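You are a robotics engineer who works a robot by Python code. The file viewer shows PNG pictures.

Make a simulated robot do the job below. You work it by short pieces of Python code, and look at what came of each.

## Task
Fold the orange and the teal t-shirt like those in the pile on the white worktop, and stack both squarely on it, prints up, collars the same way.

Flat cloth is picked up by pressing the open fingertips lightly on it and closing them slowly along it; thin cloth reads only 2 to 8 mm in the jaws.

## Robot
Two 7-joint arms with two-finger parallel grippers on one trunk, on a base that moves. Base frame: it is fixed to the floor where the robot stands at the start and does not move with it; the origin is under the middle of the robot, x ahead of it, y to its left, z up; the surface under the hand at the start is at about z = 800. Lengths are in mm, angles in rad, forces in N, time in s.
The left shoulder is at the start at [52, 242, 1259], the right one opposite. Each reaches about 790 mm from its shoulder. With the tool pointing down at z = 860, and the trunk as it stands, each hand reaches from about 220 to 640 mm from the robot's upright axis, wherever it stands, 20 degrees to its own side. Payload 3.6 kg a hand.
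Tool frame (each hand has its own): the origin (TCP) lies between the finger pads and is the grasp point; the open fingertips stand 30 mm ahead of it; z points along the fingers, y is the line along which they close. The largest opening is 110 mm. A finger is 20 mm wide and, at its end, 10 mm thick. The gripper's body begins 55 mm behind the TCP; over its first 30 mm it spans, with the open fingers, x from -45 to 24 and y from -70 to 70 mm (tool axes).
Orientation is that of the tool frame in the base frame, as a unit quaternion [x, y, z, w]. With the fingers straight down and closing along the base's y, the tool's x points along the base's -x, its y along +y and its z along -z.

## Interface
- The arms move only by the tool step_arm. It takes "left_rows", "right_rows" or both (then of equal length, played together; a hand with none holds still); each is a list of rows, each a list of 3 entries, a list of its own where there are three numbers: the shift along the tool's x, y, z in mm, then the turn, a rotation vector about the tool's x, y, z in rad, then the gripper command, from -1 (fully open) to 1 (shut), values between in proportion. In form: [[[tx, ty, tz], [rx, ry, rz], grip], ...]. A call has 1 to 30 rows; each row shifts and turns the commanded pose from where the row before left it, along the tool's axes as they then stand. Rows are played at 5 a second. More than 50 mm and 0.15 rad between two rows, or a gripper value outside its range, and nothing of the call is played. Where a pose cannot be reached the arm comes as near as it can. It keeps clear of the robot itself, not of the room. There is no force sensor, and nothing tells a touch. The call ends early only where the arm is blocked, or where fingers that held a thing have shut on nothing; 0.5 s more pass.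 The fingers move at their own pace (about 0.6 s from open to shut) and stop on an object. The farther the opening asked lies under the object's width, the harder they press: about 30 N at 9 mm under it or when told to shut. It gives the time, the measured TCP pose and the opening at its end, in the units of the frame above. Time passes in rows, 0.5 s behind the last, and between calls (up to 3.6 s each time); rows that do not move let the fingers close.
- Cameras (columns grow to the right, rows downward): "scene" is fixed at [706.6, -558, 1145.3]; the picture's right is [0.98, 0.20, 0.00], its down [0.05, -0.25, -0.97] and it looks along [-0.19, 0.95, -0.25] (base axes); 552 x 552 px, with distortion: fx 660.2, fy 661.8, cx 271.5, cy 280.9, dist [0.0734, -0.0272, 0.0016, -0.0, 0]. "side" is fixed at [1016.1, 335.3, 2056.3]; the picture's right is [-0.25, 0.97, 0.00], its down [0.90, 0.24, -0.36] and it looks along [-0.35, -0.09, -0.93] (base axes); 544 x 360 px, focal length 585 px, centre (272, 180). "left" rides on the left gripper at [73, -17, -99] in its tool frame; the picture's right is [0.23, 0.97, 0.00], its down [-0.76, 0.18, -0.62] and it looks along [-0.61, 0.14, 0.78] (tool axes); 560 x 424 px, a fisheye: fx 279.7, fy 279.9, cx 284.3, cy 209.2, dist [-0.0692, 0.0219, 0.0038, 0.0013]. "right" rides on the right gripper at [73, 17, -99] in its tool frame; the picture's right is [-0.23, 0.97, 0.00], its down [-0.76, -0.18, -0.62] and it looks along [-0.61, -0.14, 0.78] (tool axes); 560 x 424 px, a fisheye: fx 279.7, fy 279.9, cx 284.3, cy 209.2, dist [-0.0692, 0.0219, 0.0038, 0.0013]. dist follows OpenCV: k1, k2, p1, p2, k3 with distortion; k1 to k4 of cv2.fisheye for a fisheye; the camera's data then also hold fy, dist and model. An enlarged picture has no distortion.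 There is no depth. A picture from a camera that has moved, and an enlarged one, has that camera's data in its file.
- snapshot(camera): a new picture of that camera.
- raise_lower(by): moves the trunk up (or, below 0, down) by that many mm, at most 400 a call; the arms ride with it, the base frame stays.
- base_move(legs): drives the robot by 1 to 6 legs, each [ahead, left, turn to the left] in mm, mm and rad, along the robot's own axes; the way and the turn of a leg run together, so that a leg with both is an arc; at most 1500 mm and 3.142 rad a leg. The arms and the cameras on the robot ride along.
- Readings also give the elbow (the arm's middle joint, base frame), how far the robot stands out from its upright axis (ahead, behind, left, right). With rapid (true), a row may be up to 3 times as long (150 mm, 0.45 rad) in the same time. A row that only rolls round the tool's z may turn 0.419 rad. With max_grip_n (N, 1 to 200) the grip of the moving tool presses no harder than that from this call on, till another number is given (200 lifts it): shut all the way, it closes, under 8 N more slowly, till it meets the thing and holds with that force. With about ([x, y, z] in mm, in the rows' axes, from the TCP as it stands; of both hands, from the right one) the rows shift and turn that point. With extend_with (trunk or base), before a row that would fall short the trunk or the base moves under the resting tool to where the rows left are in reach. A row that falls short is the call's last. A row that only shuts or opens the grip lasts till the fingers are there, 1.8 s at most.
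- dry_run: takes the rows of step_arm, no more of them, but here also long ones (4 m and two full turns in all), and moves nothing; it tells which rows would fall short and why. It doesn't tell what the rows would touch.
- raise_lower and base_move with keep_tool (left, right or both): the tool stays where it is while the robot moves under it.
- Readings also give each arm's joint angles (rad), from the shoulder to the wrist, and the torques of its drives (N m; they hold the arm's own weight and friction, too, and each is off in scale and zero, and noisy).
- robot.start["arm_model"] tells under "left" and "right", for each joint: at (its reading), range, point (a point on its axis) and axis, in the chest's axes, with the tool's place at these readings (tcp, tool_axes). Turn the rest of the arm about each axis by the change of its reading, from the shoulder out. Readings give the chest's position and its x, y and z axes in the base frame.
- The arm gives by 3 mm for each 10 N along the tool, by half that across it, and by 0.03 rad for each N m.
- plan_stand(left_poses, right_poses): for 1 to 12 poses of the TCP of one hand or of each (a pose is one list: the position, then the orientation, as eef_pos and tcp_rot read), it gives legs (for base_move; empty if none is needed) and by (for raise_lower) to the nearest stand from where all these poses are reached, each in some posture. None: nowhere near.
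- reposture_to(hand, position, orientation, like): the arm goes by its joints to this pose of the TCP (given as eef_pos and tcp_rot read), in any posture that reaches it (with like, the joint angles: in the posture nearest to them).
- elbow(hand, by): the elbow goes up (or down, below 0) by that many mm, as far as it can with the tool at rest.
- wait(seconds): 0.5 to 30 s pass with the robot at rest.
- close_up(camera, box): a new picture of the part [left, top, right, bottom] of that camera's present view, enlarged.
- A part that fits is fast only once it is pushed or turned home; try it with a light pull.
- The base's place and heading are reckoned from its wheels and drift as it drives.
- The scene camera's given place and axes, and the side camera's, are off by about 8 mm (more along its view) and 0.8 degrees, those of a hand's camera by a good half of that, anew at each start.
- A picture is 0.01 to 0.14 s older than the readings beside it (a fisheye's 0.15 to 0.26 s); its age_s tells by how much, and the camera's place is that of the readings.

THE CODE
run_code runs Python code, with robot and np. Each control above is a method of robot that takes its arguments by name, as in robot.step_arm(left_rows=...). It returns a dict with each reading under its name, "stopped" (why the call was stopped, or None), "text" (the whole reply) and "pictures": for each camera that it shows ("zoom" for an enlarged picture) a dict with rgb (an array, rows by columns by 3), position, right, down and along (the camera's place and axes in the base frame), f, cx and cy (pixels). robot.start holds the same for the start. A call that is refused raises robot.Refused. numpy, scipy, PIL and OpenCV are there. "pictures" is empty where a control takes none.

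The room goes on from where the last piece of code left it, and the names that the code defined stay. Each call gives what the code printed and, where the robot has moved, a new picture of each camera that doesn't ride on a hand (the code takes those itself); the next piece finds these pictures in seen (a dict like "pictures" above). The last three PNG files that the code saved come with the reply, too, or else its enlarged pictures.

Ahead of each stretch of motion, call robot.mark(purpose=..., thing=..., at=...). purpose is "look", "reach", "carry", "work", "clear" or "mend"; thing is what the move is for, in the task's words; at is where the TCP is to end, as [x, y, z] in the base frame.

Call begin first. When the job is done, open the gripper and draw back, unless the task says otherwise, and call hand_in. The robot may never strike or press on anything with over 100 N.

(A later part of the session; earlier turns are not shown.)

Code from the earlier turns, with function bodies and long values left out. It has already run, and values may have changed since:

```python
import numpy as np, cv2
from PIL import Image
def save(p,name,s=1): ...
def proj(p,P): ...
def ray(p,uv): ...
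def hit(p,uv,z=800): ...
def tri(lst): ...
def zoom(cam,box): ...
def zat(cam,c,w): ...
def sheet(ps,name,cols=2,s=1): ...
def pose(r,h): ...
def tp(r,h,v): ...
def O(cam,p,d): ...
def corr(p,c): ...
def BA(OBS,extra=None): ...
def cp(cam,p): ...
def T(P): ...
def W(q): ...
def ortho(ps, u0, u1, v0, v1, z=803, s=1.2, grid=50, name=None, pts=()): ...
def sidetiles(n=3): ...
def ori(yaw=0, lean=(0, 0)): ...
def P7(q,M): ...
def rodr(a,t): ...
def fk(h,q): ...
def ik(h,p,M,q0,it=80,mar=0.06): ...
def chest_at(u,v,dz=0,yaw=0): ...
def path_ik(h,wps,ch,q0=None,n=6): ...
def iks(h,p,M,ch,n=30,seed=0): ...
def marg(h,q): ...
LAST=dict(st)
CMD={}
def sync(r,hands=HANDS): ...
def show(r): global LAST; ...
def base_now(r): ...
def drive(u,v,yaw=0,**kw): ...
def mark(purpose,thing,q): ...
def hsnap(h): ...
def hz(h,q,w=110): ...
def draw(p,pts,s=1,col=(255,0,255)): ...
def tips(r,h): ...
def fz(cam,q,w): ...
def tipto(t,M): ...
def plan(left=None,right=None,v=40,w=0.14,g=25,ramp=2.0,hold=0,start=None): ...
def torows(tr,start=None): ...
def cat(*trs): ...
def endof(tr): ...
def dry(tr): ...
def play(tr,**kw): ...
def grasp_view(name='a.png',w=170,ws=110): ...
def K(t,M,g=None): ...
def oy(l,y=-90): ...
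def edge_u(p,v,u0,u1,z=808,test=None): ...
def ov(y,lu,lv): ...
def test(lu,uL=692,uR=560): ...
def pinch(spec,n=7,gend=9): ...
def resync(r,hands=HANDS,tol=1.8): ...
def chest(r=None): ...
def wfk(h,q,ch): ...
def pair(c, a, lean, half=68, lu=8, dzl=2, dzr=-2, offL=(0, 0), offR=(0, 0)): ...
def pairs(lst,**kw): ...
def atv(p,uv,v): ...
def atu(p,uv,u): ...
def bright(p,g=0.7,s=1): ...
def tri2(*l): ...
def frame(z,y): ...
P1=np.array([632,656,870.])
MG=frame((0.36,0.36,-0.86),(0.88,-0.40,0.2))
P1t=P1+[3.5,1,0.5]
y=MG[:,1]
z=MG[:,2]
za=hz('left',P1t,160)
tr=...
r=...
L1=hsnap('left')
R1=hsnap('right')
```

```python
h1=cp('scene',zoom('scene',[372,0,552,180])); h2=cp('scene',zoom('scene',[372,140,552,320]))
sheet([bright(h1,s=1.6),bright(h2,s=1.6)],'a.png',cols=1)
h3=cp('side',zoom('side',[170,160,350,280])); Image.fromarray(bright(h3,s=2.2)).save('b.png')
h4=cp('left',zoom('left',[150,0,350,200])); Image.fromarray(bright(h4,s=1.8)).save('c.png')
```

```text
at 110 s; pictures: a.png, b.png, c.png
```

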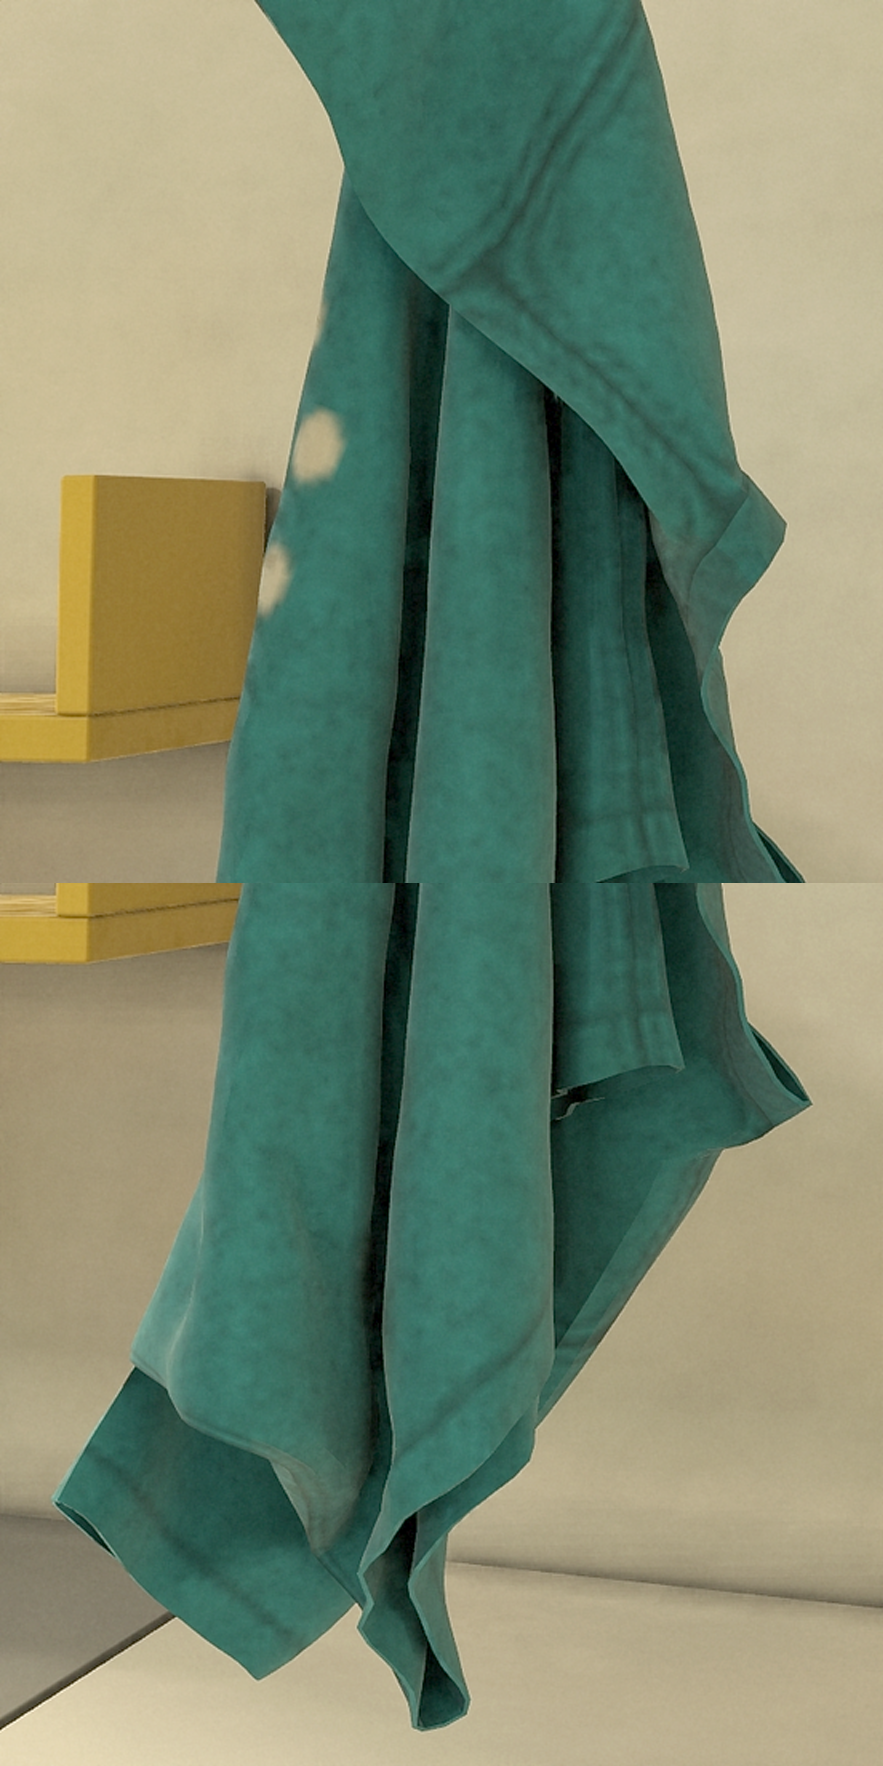

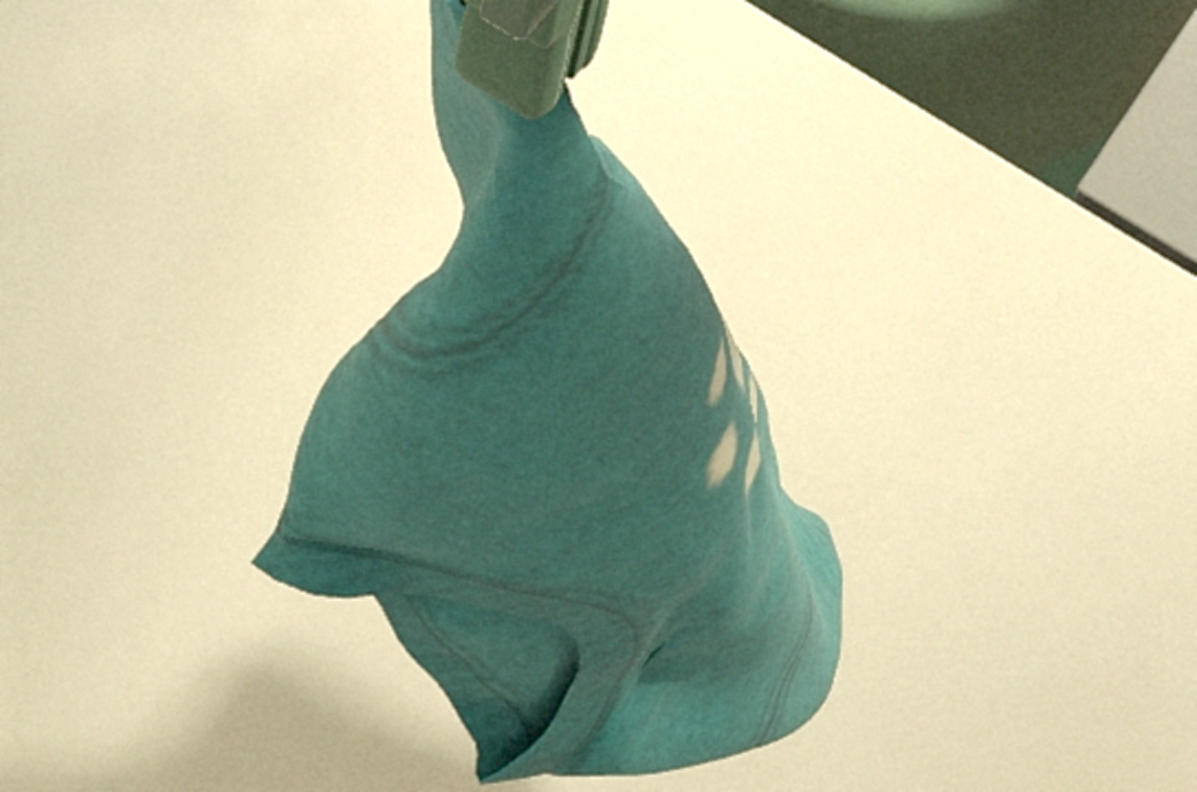

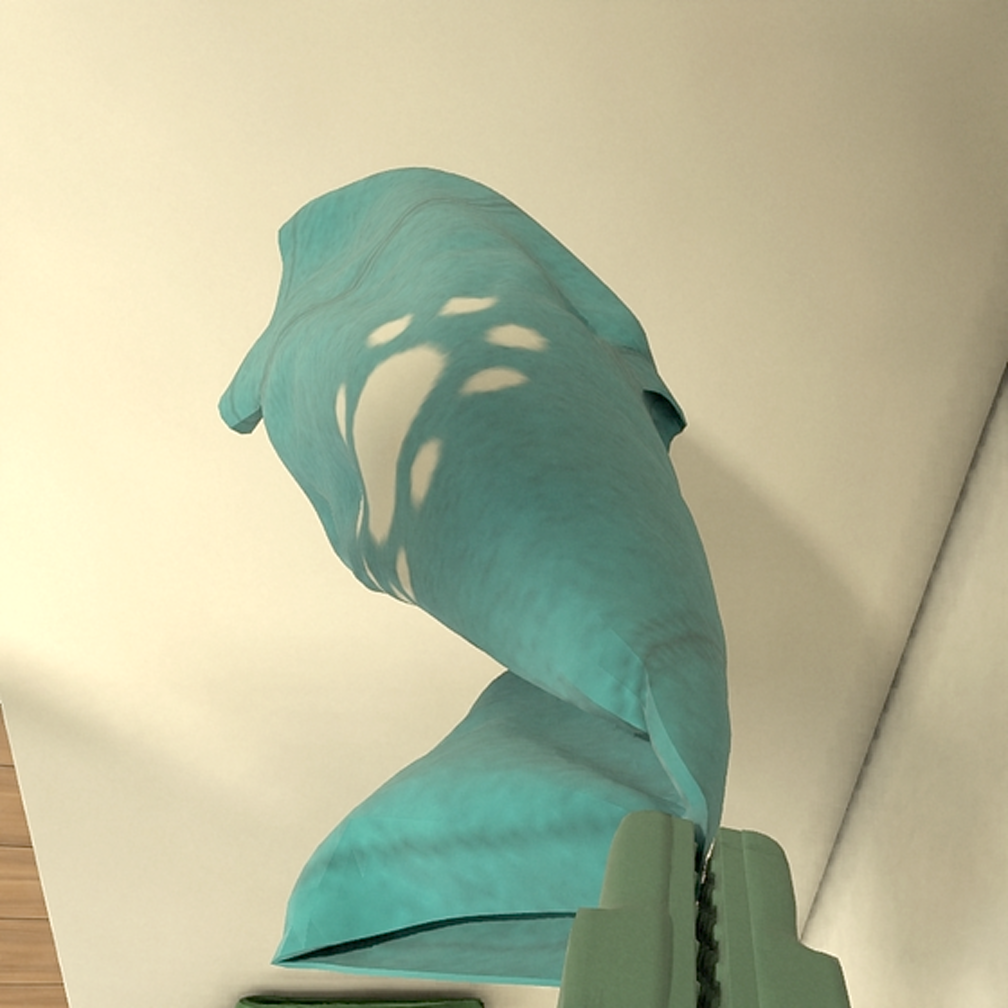

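```python
def grip_closed(h): CMD[h][2]=0.
grip_closed('left')
print(atv(h2,(682/1.6,(1068-883)/1.6),470).round())
MH=frame((0,1,-0.12),(1,0,0))
mark('reach','teal t-shirt',(625,270,1055))
tr=plan(right=[K((590,200,1130),frame((0,0.7,-0.7),(1,0,0)),44),K((625,300,1050),MH,36)],v=40)
if dry(tr): r=play(tr)
R1=hsnap('right'); zr1=hz('right',(640,470,1040),170)
h2=cp('scene',zoom('scene',[392,60,552,220]))
sheet([bright(zr1,s=1.5),bright(h2,s=1.5)],'a.png')
Image.fromarray(bright(R1,s=2)).save('b.png')
```

```text
[ 698.  470. 1078.]
dry 12 every row is in reach
t 112.6 stopped None
  left [ 630.7  468.7 1389.4] cmd [ 631.1  468.9 1388.7] dang 0.1 gap 2.2 q [ 2.09  0.63 -1.66  1.69  2.33 -1.91  0.1 ] tq [13.5 -0.3  6.4 -2.5 -0.2 -0.  -0.1]
  right [ 624.9  270.9 1054.1] cmd [ 625.   270.2 1053.6] dang 0.4 gap 38.0 q [ 0.73  0.41 -1.02  1.06 -1.04  1.2  -2.16] tq [15.2  1.1  4.7  4.9  0.7  0.5  0.1]
at 113 s; pictures: scene, side, a.png, b.png
```

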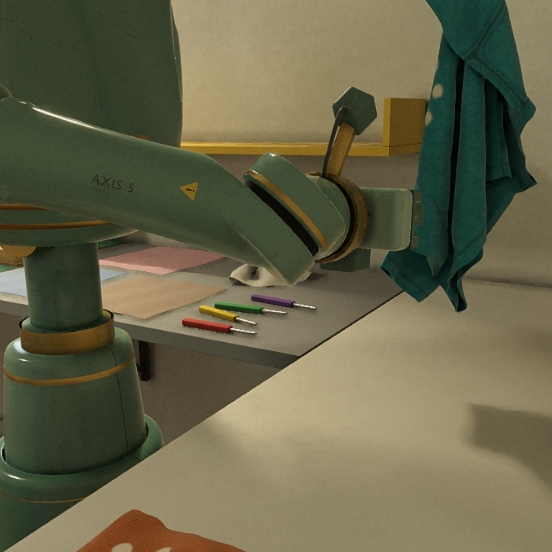

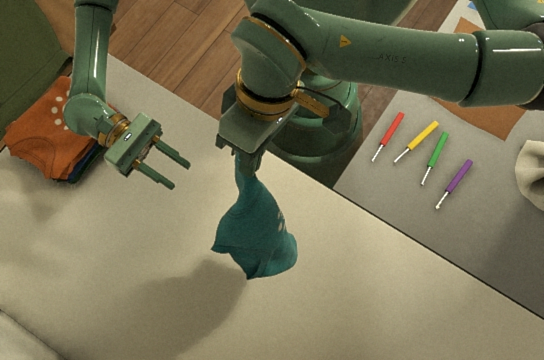

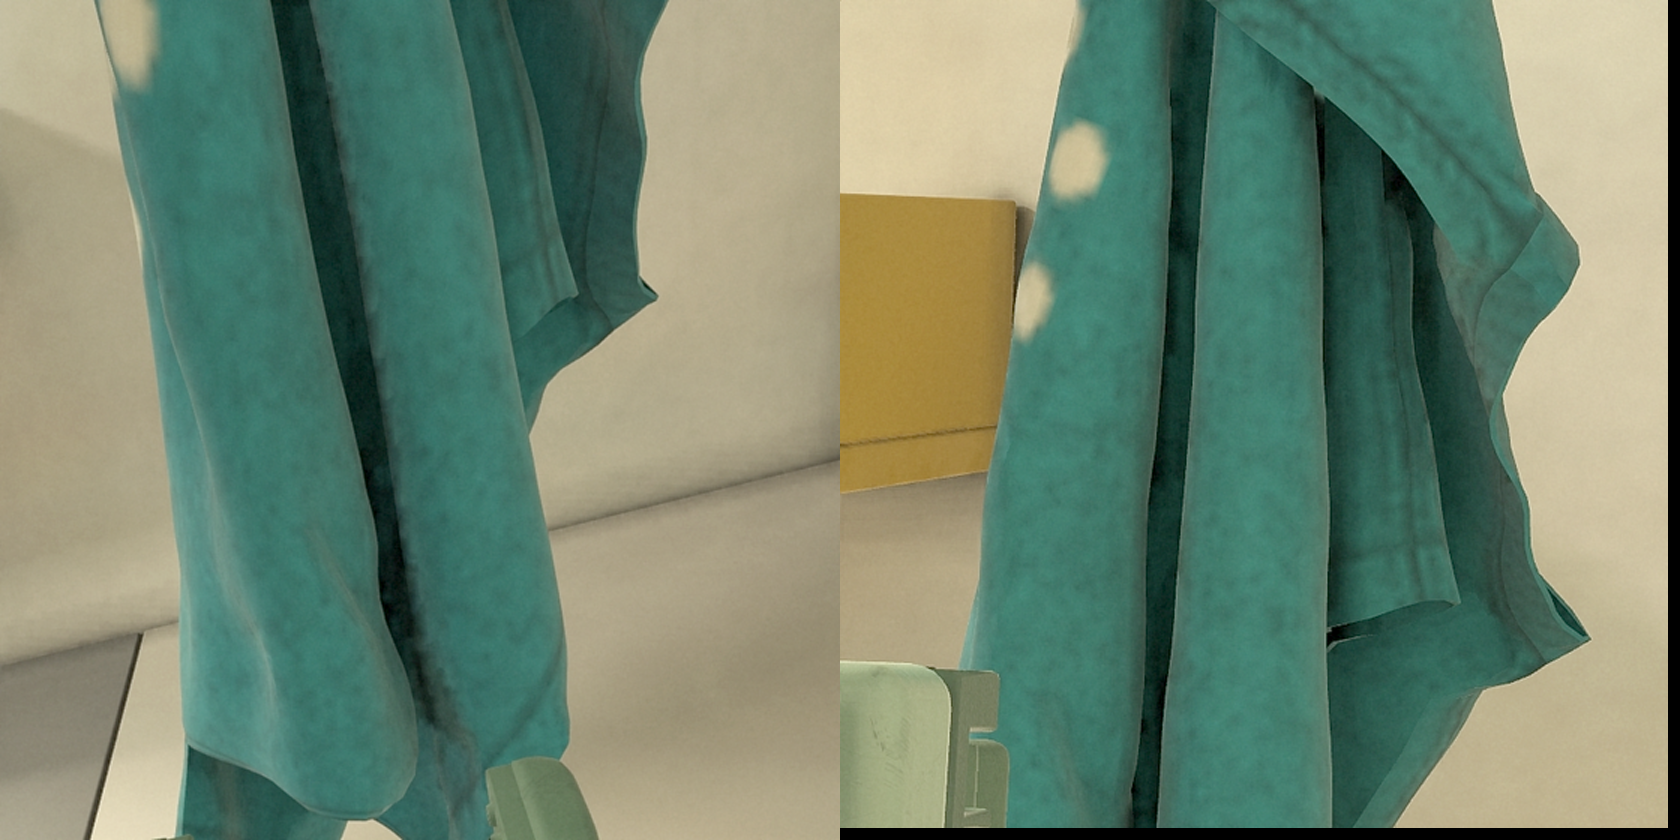

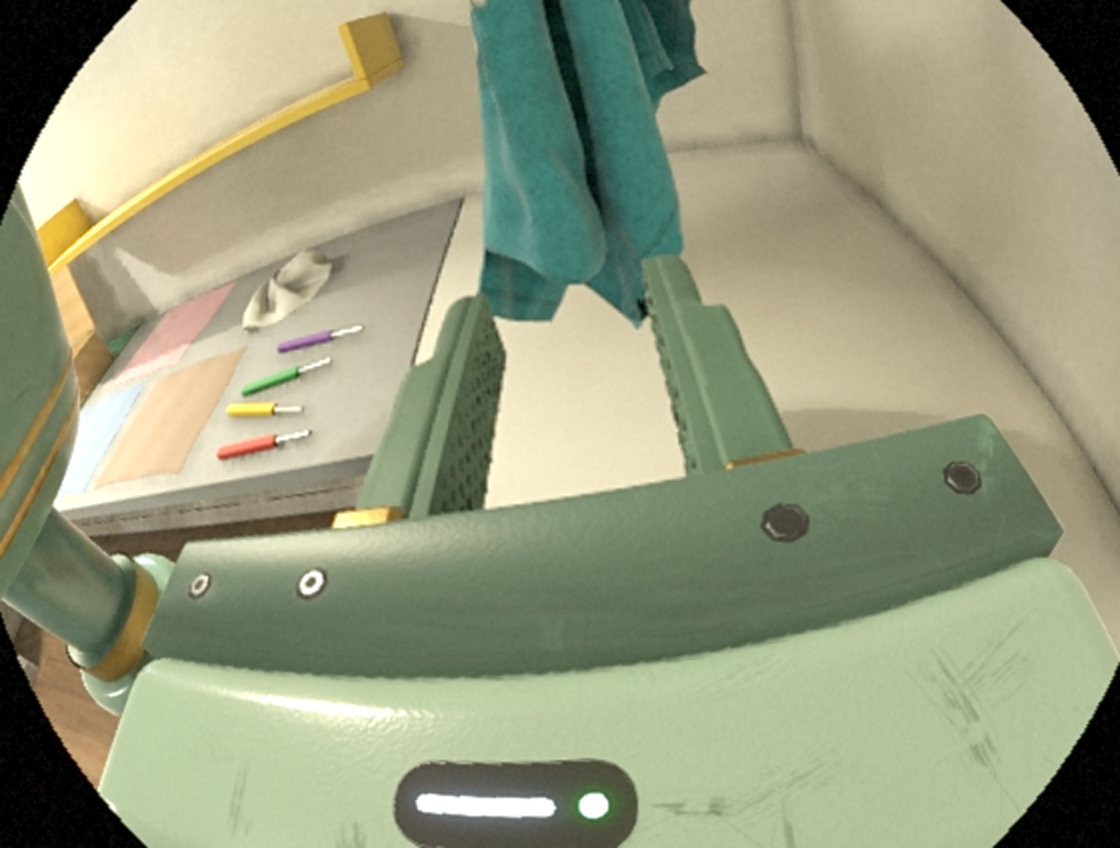

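```python
def told2w(p,off):
    q=dict(p); q['position']=p['position']-W(off); return q
zrw=told2w(zr1,(2,1,-3))
for n,a,b in (('corner',(577,296),(619,603)),('stitchX',(549,255),(574,549)),('stitchE',(568,250),(608,547)),('collarlow',(658,295),(750,639)),('neckbase',(606,335),(700,668)),('dot',(130,40),(196,300))):
    print(n,*tri2((zrw,np.array(a)/1.5),(h2,np.array(b)/1.5)))
h3=cp('side',zoom('side',[170,160,350,280])); Image.fromarray(bright(h3,s=2)).save('b.png')
h5=cp('scene',zoom('scene',[372,170,552,350])); zr2=hz('right',(640,470,900),150)
sheet([bright(zr2,s=1.4),bright(h5,s=1.4)],'a.png')
print('collar up',*tri2((h3,np.array((252,562))/2.2),(h2,np.array((738,258))/1.5)))
print(T(tp(LAST,'left',(0,0,30))))
```

```text
corner [ 691.1  500.4 1073.3] [3. 3.]
stitchX [ 683.   488.8 1085.3] [3.4 3.4]
stitchE [ 688.8  495.2 1084.9] [4.1 4.1]
collarlow [ 716.   521.  1064.5] [3. 3.]
neckbase [ 703.9  530.5 1056.5] [3. 3.]
dot [ 600.6  474.6 1140.1] [2.9 2.9]
collar up [ 722.1  433.3 1150.5] [1.3 1.3]
[ 640.001  468.723 1360.879]
at 113 s; pictures: b.png, a.png
```

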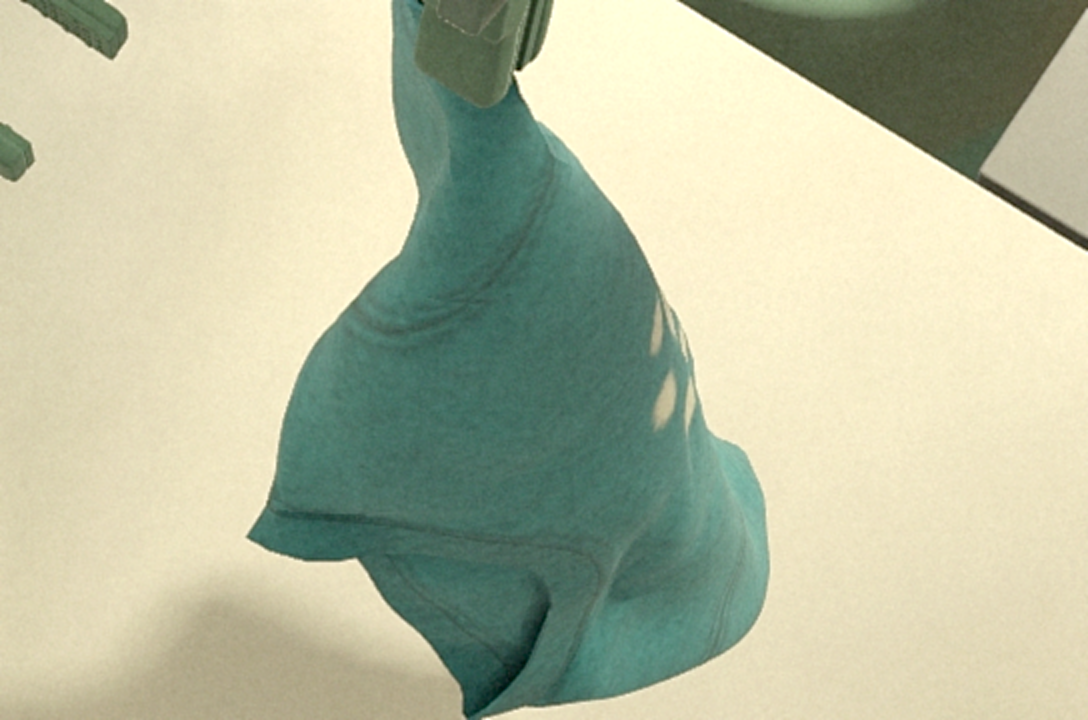

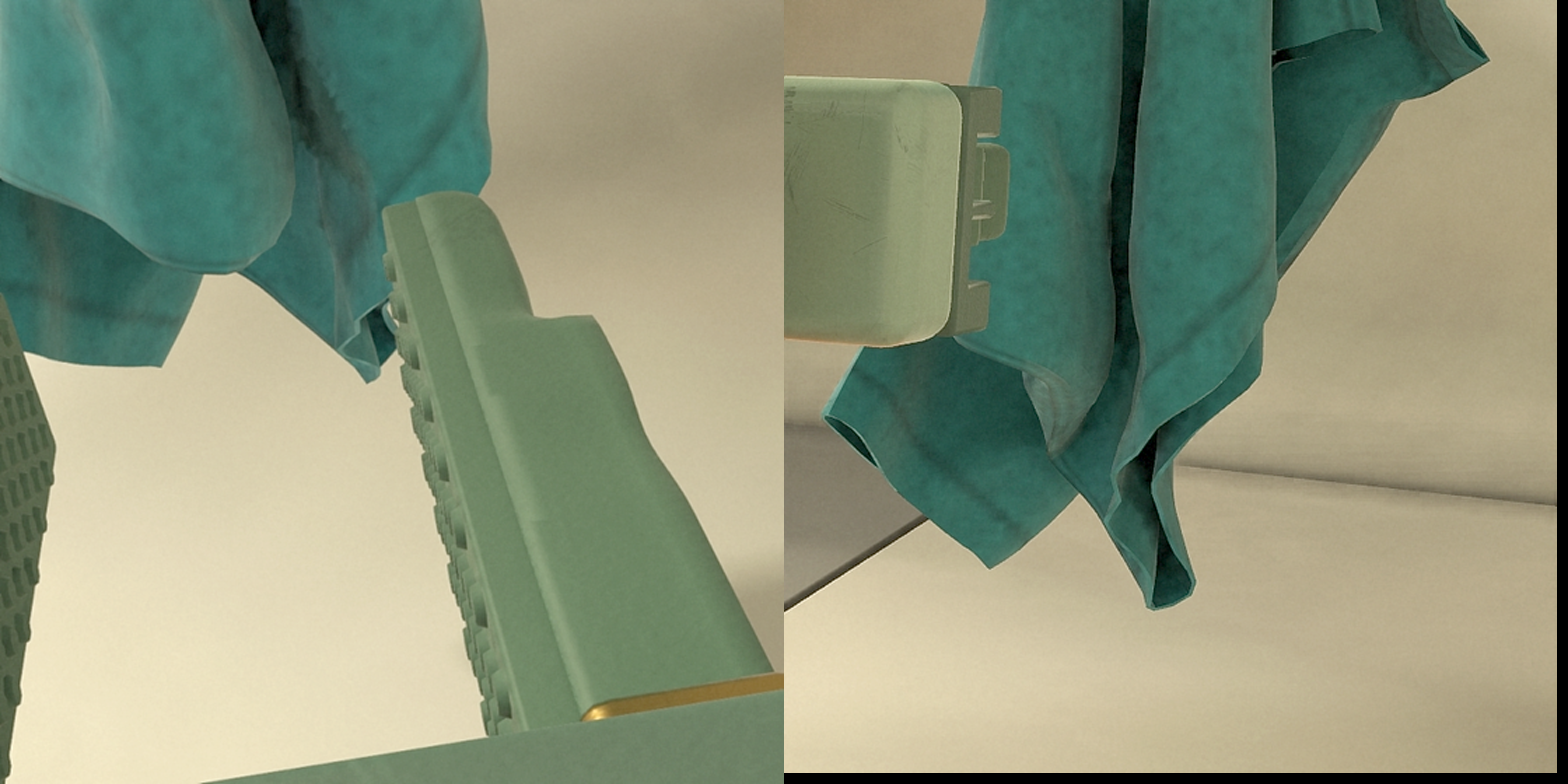

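```python
resync(LAST)
A=plan(left=[K((740,420,1350),ori(-70,(28,-4)),0),K((840,345,1312),ori(-48,(40,-8)),0)],
       right=[K((600,170,1030),frame((0,0.6,-0.8),(1,0,0)),44),K((620,90,1000),ori(-90),44)],v=22,w=0.13,ramp=3,hold=2)
B=plan(left=[K((832,345,1275),ori(-48,(38,-8)),0),K((760,345,1205),ori(-48,(28,-6))),K((640,345,1085),ori(-48,(14,-3))),K((520,345,965),ori(-48,(0,0))),K((440,345,880),ori(-48,(-6,0)))],right=[(None,)]*5,v=32,start=endof(A))
if dry(cat(A,B)):
    mark('work','teal t-shirt',(443,345,910))
    r=play(A); r=play(B)
ST=sidetiles()
ortho(ST,350,1000,0,700,z=812,s=1.5,name='a.png')
Image.fromarray(bright(fz('scene',(640,345,830),330),s=2)).save('b.png')
```

```text
dry 38 every row is in reach
t 116.3 stopped None
  left [ 819.8  348.8 1335.1] cmd [ 820.8  348.8 1334.7] dang 0.4 gap 2.0 q [ 1.8   0.15 -1.62  0.98  1.66 -1.29  0.43] tq [18.2  0.5  5.9 -1.5 -0.2  0.3 -0.1]
  right [ 620.3   90.4 1029.8] cmd [ 620.   90. 1030.] dang 0.3 gap 43.9 q [ 1.37  0.66 -1.77  1.52 -2.17  1.44 -1.07] tq [15.9 -0.1  6.5  1.2 -0.1  0.1  0.1]
t 121.0 stopped None
  left [442.1 347.3 910.6] cmd [443.1 345.  909.8] dang 0.5 gap 2.0 q [ 1.19  0.22 -2.07  1.63  1.53 -1.24  1.1 ] tq [11.8 -0.8  4.9  1.9  0.3  0.1 -0.2]
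  right [ 619.8   90.5 1030.2] cmd [ 620.   90. 1030.] dang 0.2 gap 43.9 q [ 1.36  0.66 -1.77  1.53 -2.17  1.44 -1.07] tq [15.6 -0.6  7.   1.1  0.   0.   0. ]
at 121 s; pictures: scene, side, a.png, b.png
```

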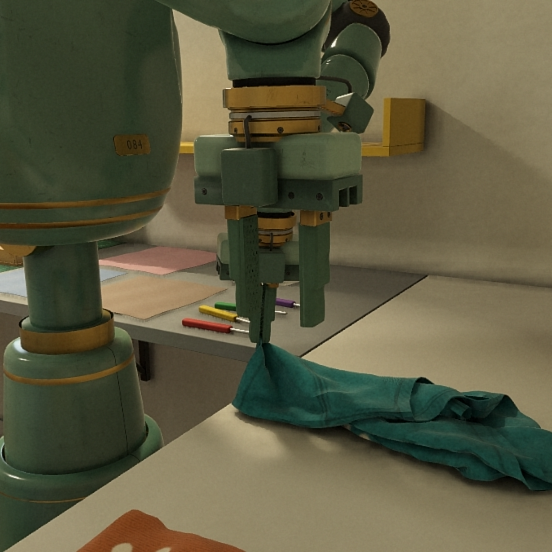

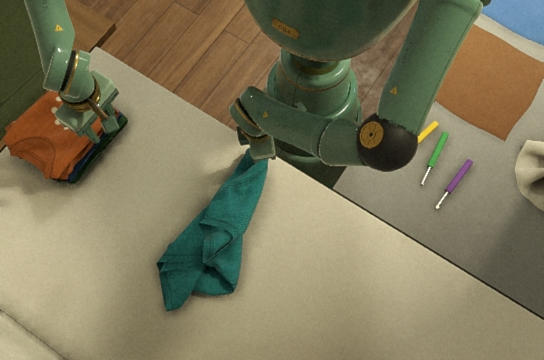

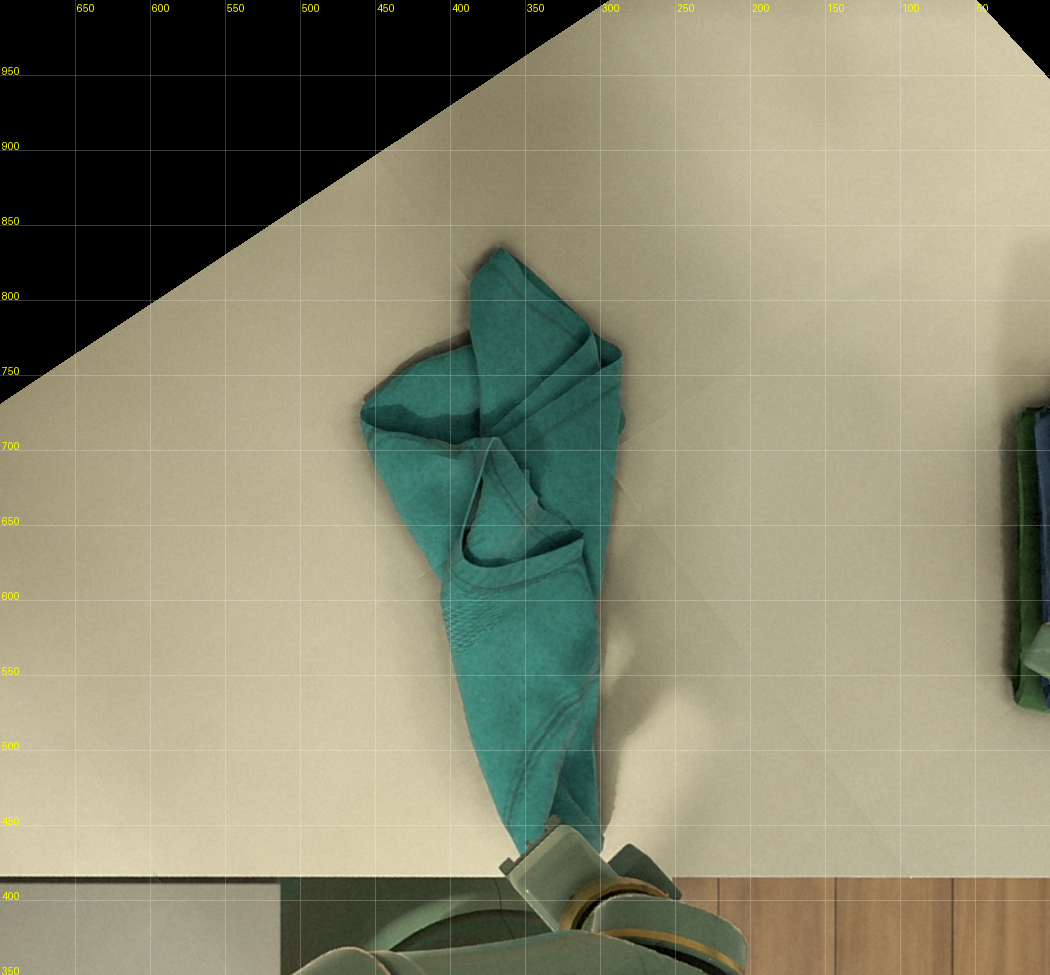

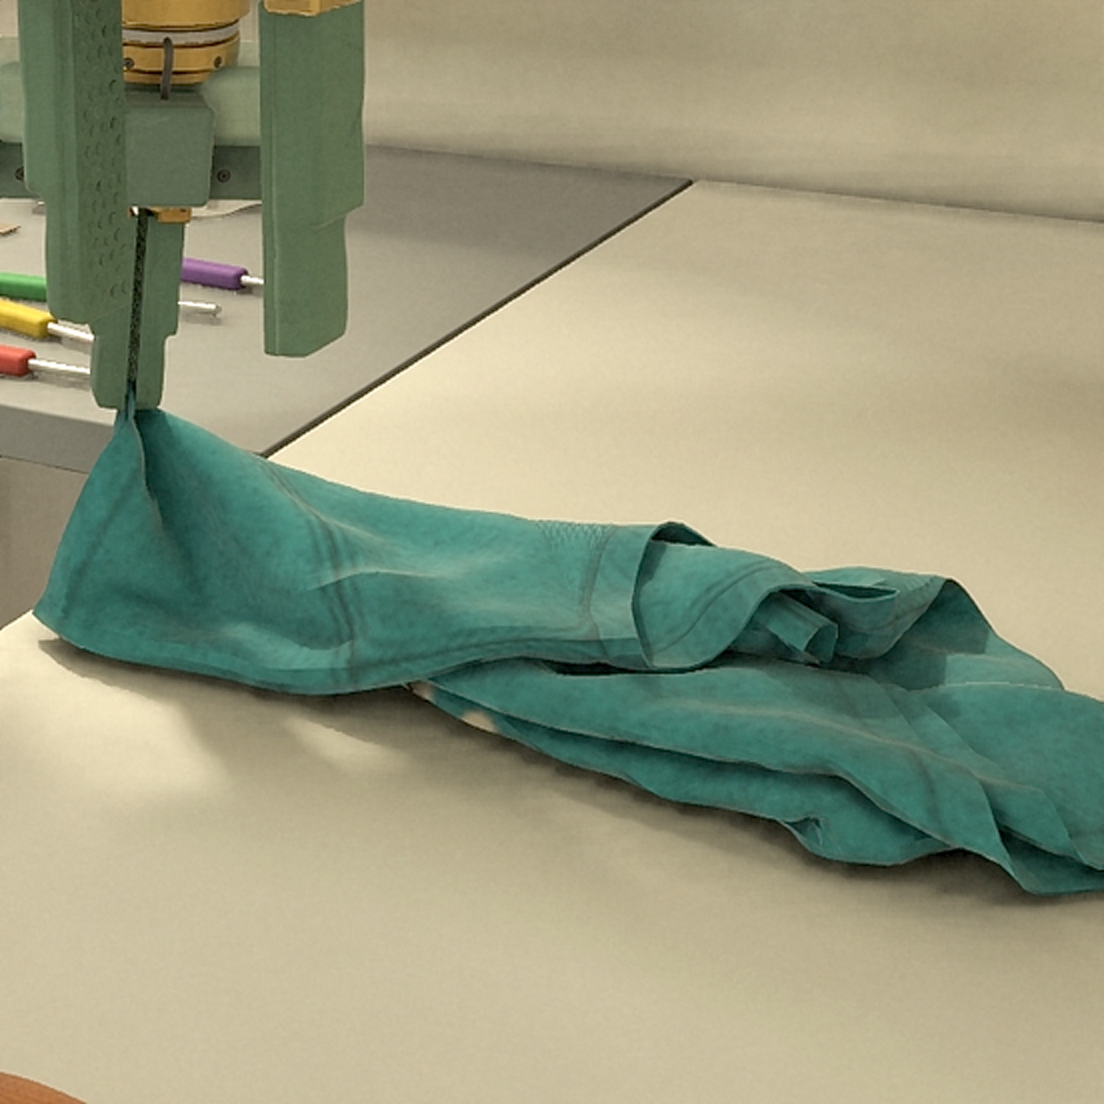

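```python
s1=fz('side',(750,370,815),110); Image.fromarray(bright(s1,s=2.4)).save('a.png')
c1=fz('scene',(690,340,830),100); c2=fz('scene',(790,340,815),110)
sheet([bright(c1,s=1.5),bright(c2,s=1.5)],'b.png')
z1=hz('left',(680,360,820),200); z2=hz('right',(740,330,815),200)
sheet([bright(z1,s=1.4),bright(z2,s=1.4)],'c.png')
```

```text
at 121 s; pictures: a.png, b.png, c.png
```

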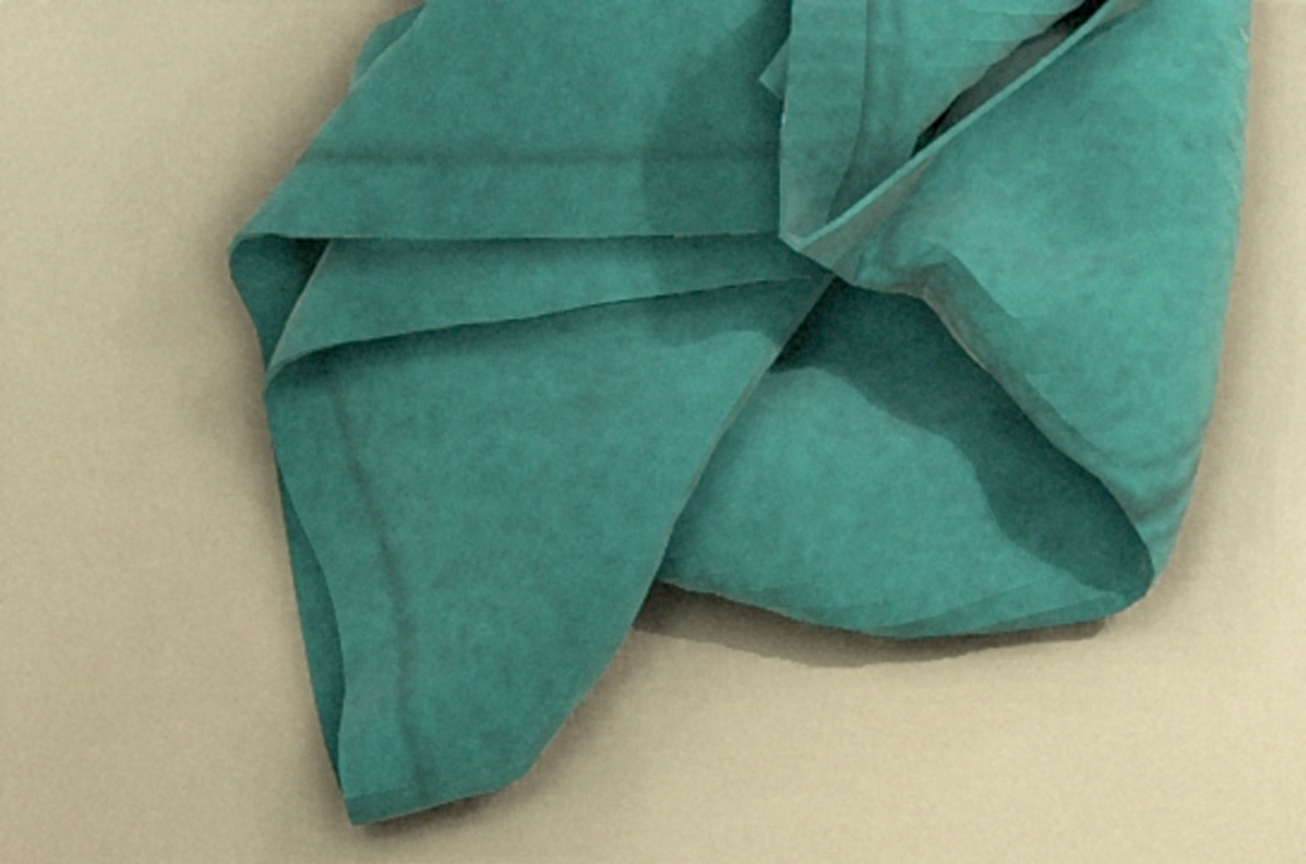

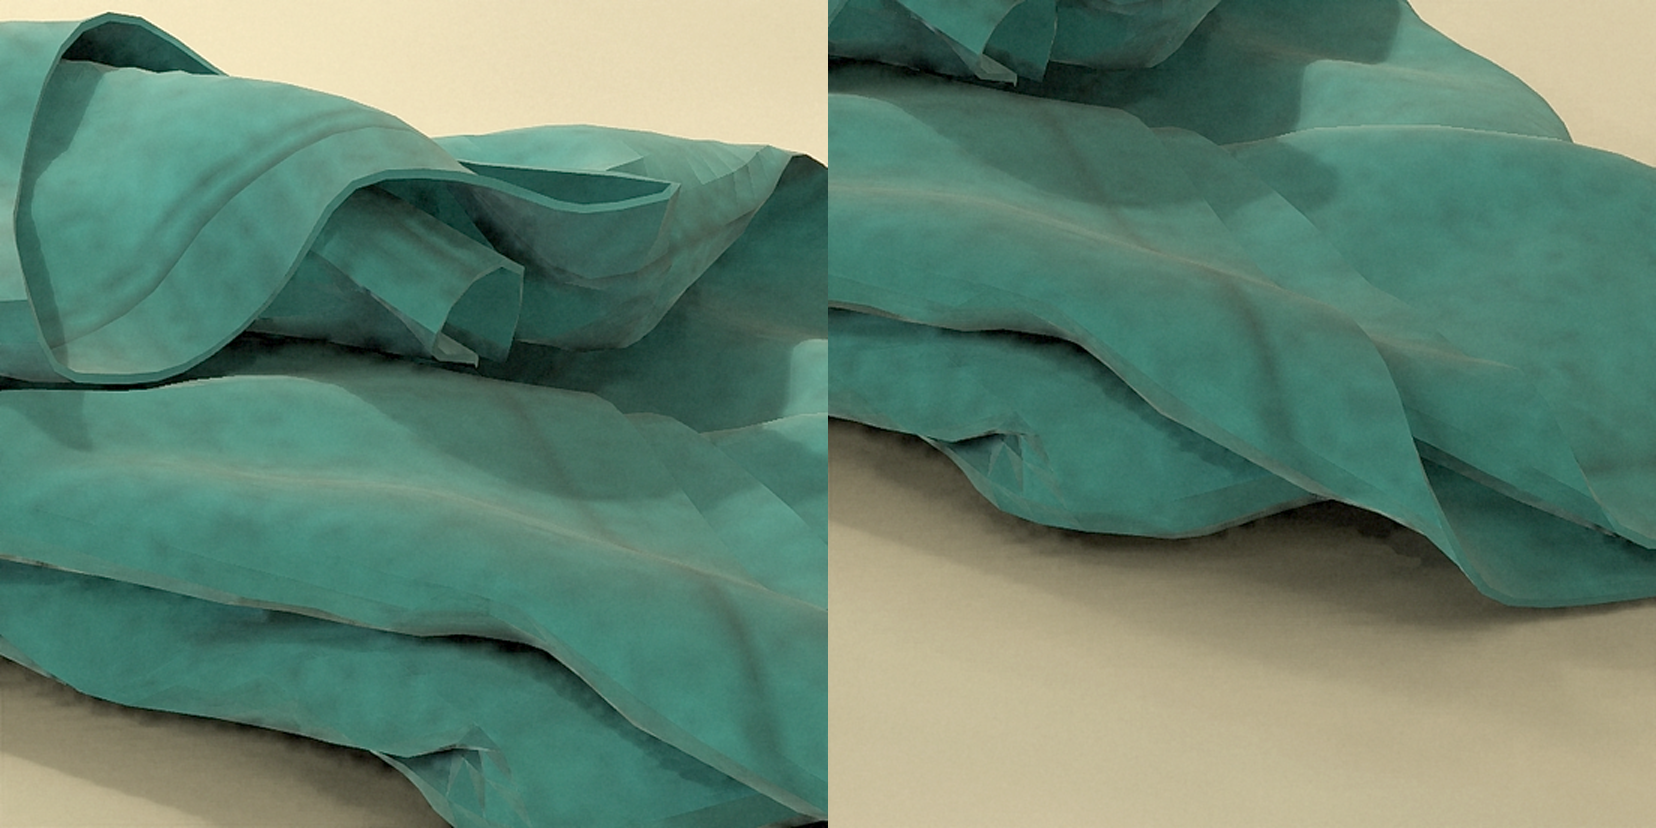

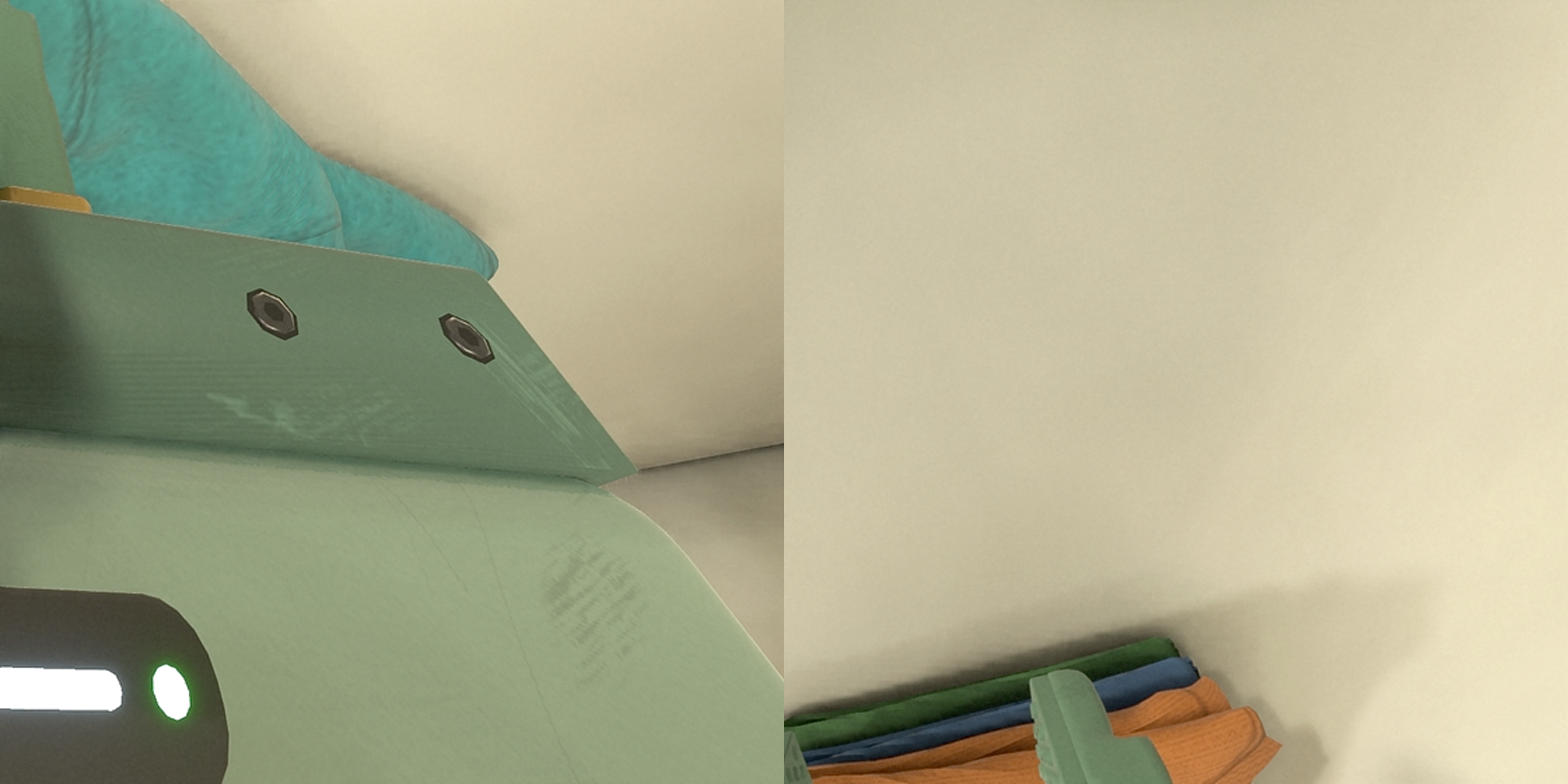

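```python
resync(LAST)
print('corner',T(hit(s1,(352/2.4,824/2.4),804)).round(1),'seam',T(hit(s1,(520/2.4,778/2.4),806)).round(1),'hem',T(hit(s1,(320/2.4,700/2.4),804)).round(1))
mark('clear','teal t-shirt',(590,520,1000))
tr=plan(left=[K((443,348,878),ori(-48,(-5,0)),26),K((480,400,950),ori(-62,(0,0)),36),K((590,520,970),ori(-90),44)],
        right=[K((622,92,1000),ori(-90),44),K((635,120,985),ori(-80),44),K((680,210,960),ori(-60),44)],v=36,g=14,ramp=1.2)
if dry(tr):
    r=play(tr)
    mark('reach','teal t-shirt',(750,290,990))
    r=robot.raise_lower(by=-270,keep_tool='both'); sync(r); show(r); print(T(r['chest position']))
    r=drive(205,333,5)
ST=sidetiles()
ortho(ST,350,1000,0,700,z=808,s=1.5,name='a.png')
```

```text
resync left
corner [834.9 364.4 804. ] seam [812.  384.9 806. ] hem [820.6 346.5 804. ]
dry 11 every row is in reach
t 124.0 stopped None
  left [591.  520.6 998.8] cmd [ 590.  520. 1000.] dang 0.4 gap 44.3 q [ 1.43  0.66 -1.99  1.59  1.76 -1.24 -0.23] tq [14.4  1.2  5.4  0.3 -0.   0.  -0. ]
  right [679.7 210.8 990.9] cmd [680. 210. 990.] dang 0.4 gap 43.9 q [ 1.31  0.17 -1.8   0.92 -2.03  1.38 -1.68] tq [18.  -1.2  5.5  0.5  0.   0.   0.1]
t 128.7 stopped None
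  left [591.4 520.1 999.3] cmd [591.4 520.1 999.3] dang 0.0 gap 44.3 q [ 2.26  0.88 -1.9   2.07  2.41 -1.77  0.1 ] tq [11.  -2.4  5.8 -2.1  0.   0.  -0.1]
  right [680.3 210.4 991.6] cmd [680.3 210.4 991.6] dang 0.0 gap 43.9 q [ 2.03  0.43 -1.7   1.58 -1.95  1.86 -1.54] tq [15.8 -0.9  7.3 -1.3  0.  -0.   0. ]
[ 223.854  304.125 1120.4  ]
t 130.5 stopped None
  left [632.2 584.5 998.4] cmd [632.2 584.5 998.4] dang 0.0 gap 44.3 q [ 2.26  0.88 -1.9   2.07  2.41 -1.77  0.1 ] tq [11.6 -2.2  5.8 -1.9  0.2 -0.1 -0.1]
  right [745.7 282.9 990.5] cmd [745.7 282.9 990.5] dang 0.0 gap 43.9 q [ 2.03  0.43 -1.7   1.58 -1.95  1.86 -1.54] tq [15.9 -0.1  7.1 -0.8  0.1  0.1  0. ]
  base (array([202.155, 332.277]), np.float64(0.08314525251202465)) chest [ 283.  339. 1120.] [ 0.946 -0.242 -0.214]
at 130 s; pictures: scene, side, a.png
```

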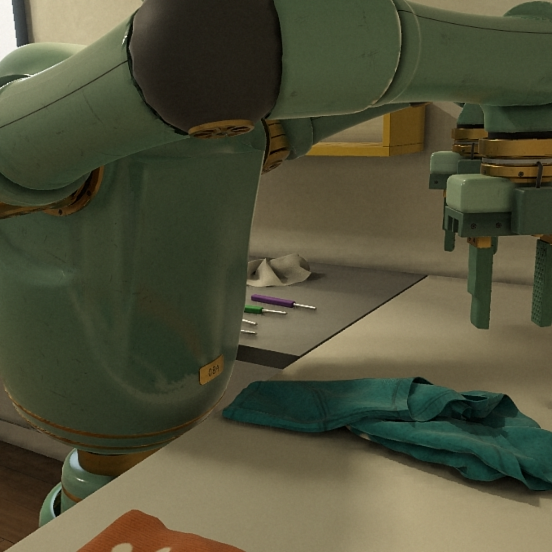

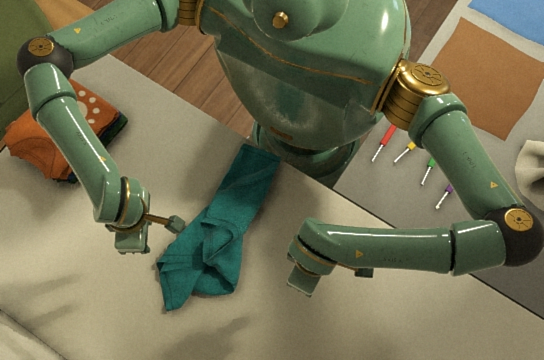

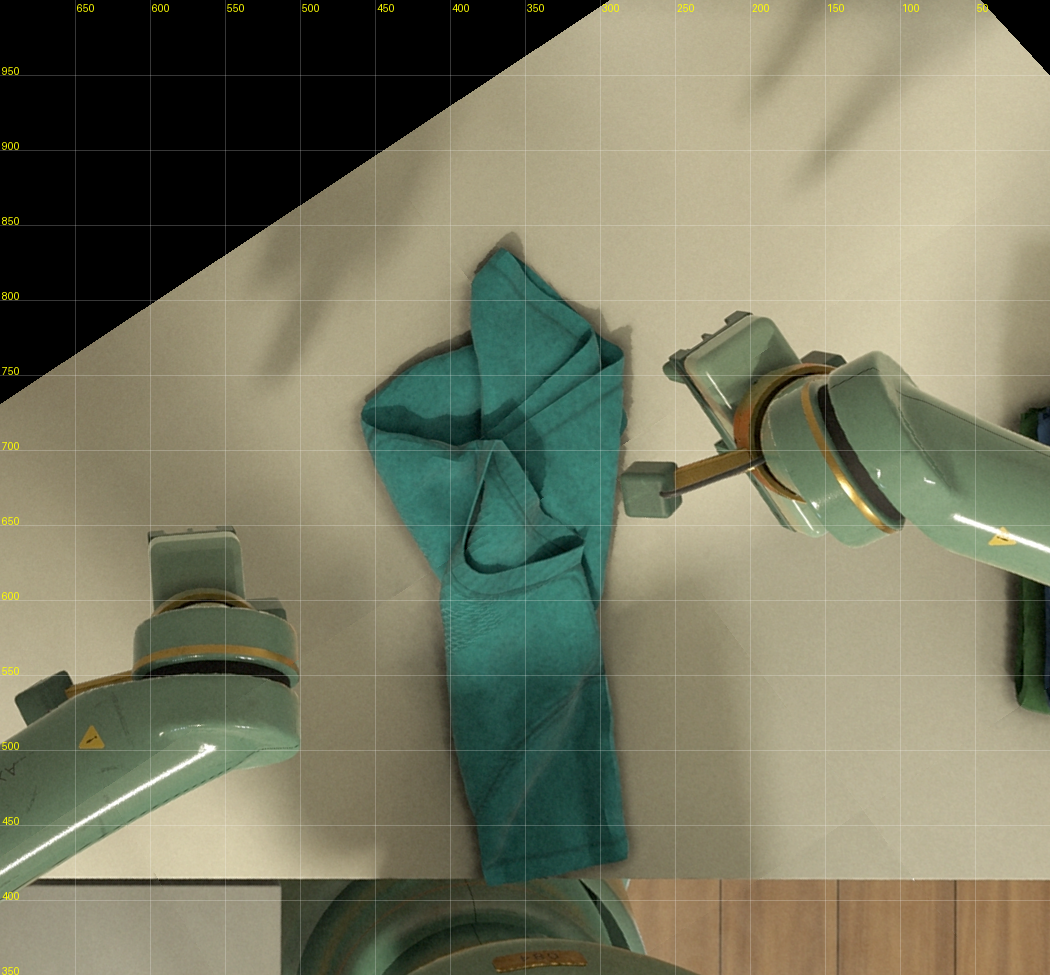

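```python
sd=np.array([-0.745,0.667,0]); hd=np.array([-0.667,-0.745,0])
Cn=np.array([835,364.5,0])+[3,1,0]
c0=Cn+14*sd+15*hd
Mc=ori(-42,(-1.3,-1.5))
mark('reach','teal t-shirt',c0+[0,0,830])
tr=plan(right=[K(c0+[-15,-12,880],ori(-45),40),K(c0+[0,0,826],Mc,38)],v=30)
if dry(tr): r=play(tr)
R1=hsnap('right'); zb=hz('right',c0+[0,0,800],200)
ortho([R1,zb],740,880,290,430,z=801,s=5,grid=20,name='a.png',pts=[Cn]+tips(LAST,'right'))
Image.fromarray(bright(zb,s=1.4)).save('b.png')
```

```text
dry 8 every row is in reach
t 132.7 stopped None
  left [631.9 584.5 998.6] cmd [632.2 584.5 998.4] dang 0.1 gap 44.3 q [ 2.26  0.88 -1.9   2.07  2.41 -1.77  0.1 ] tq [11.6 -1.3  5.9 -2.1  0.1 -0.  -0.1]
  right [817.4 364.4 856.4] cmd [818.2 364.4 856. ] dang 0.2 gap 38.0 q [ 1.75 -0.01 -1.81  0.85 -1.94  1.68 -1.98] tq [18.8 -0.5  5.3 -0.5  0.   0.1  0.1]
at 133 s; pictures: scene, side, a.png, b.png
```

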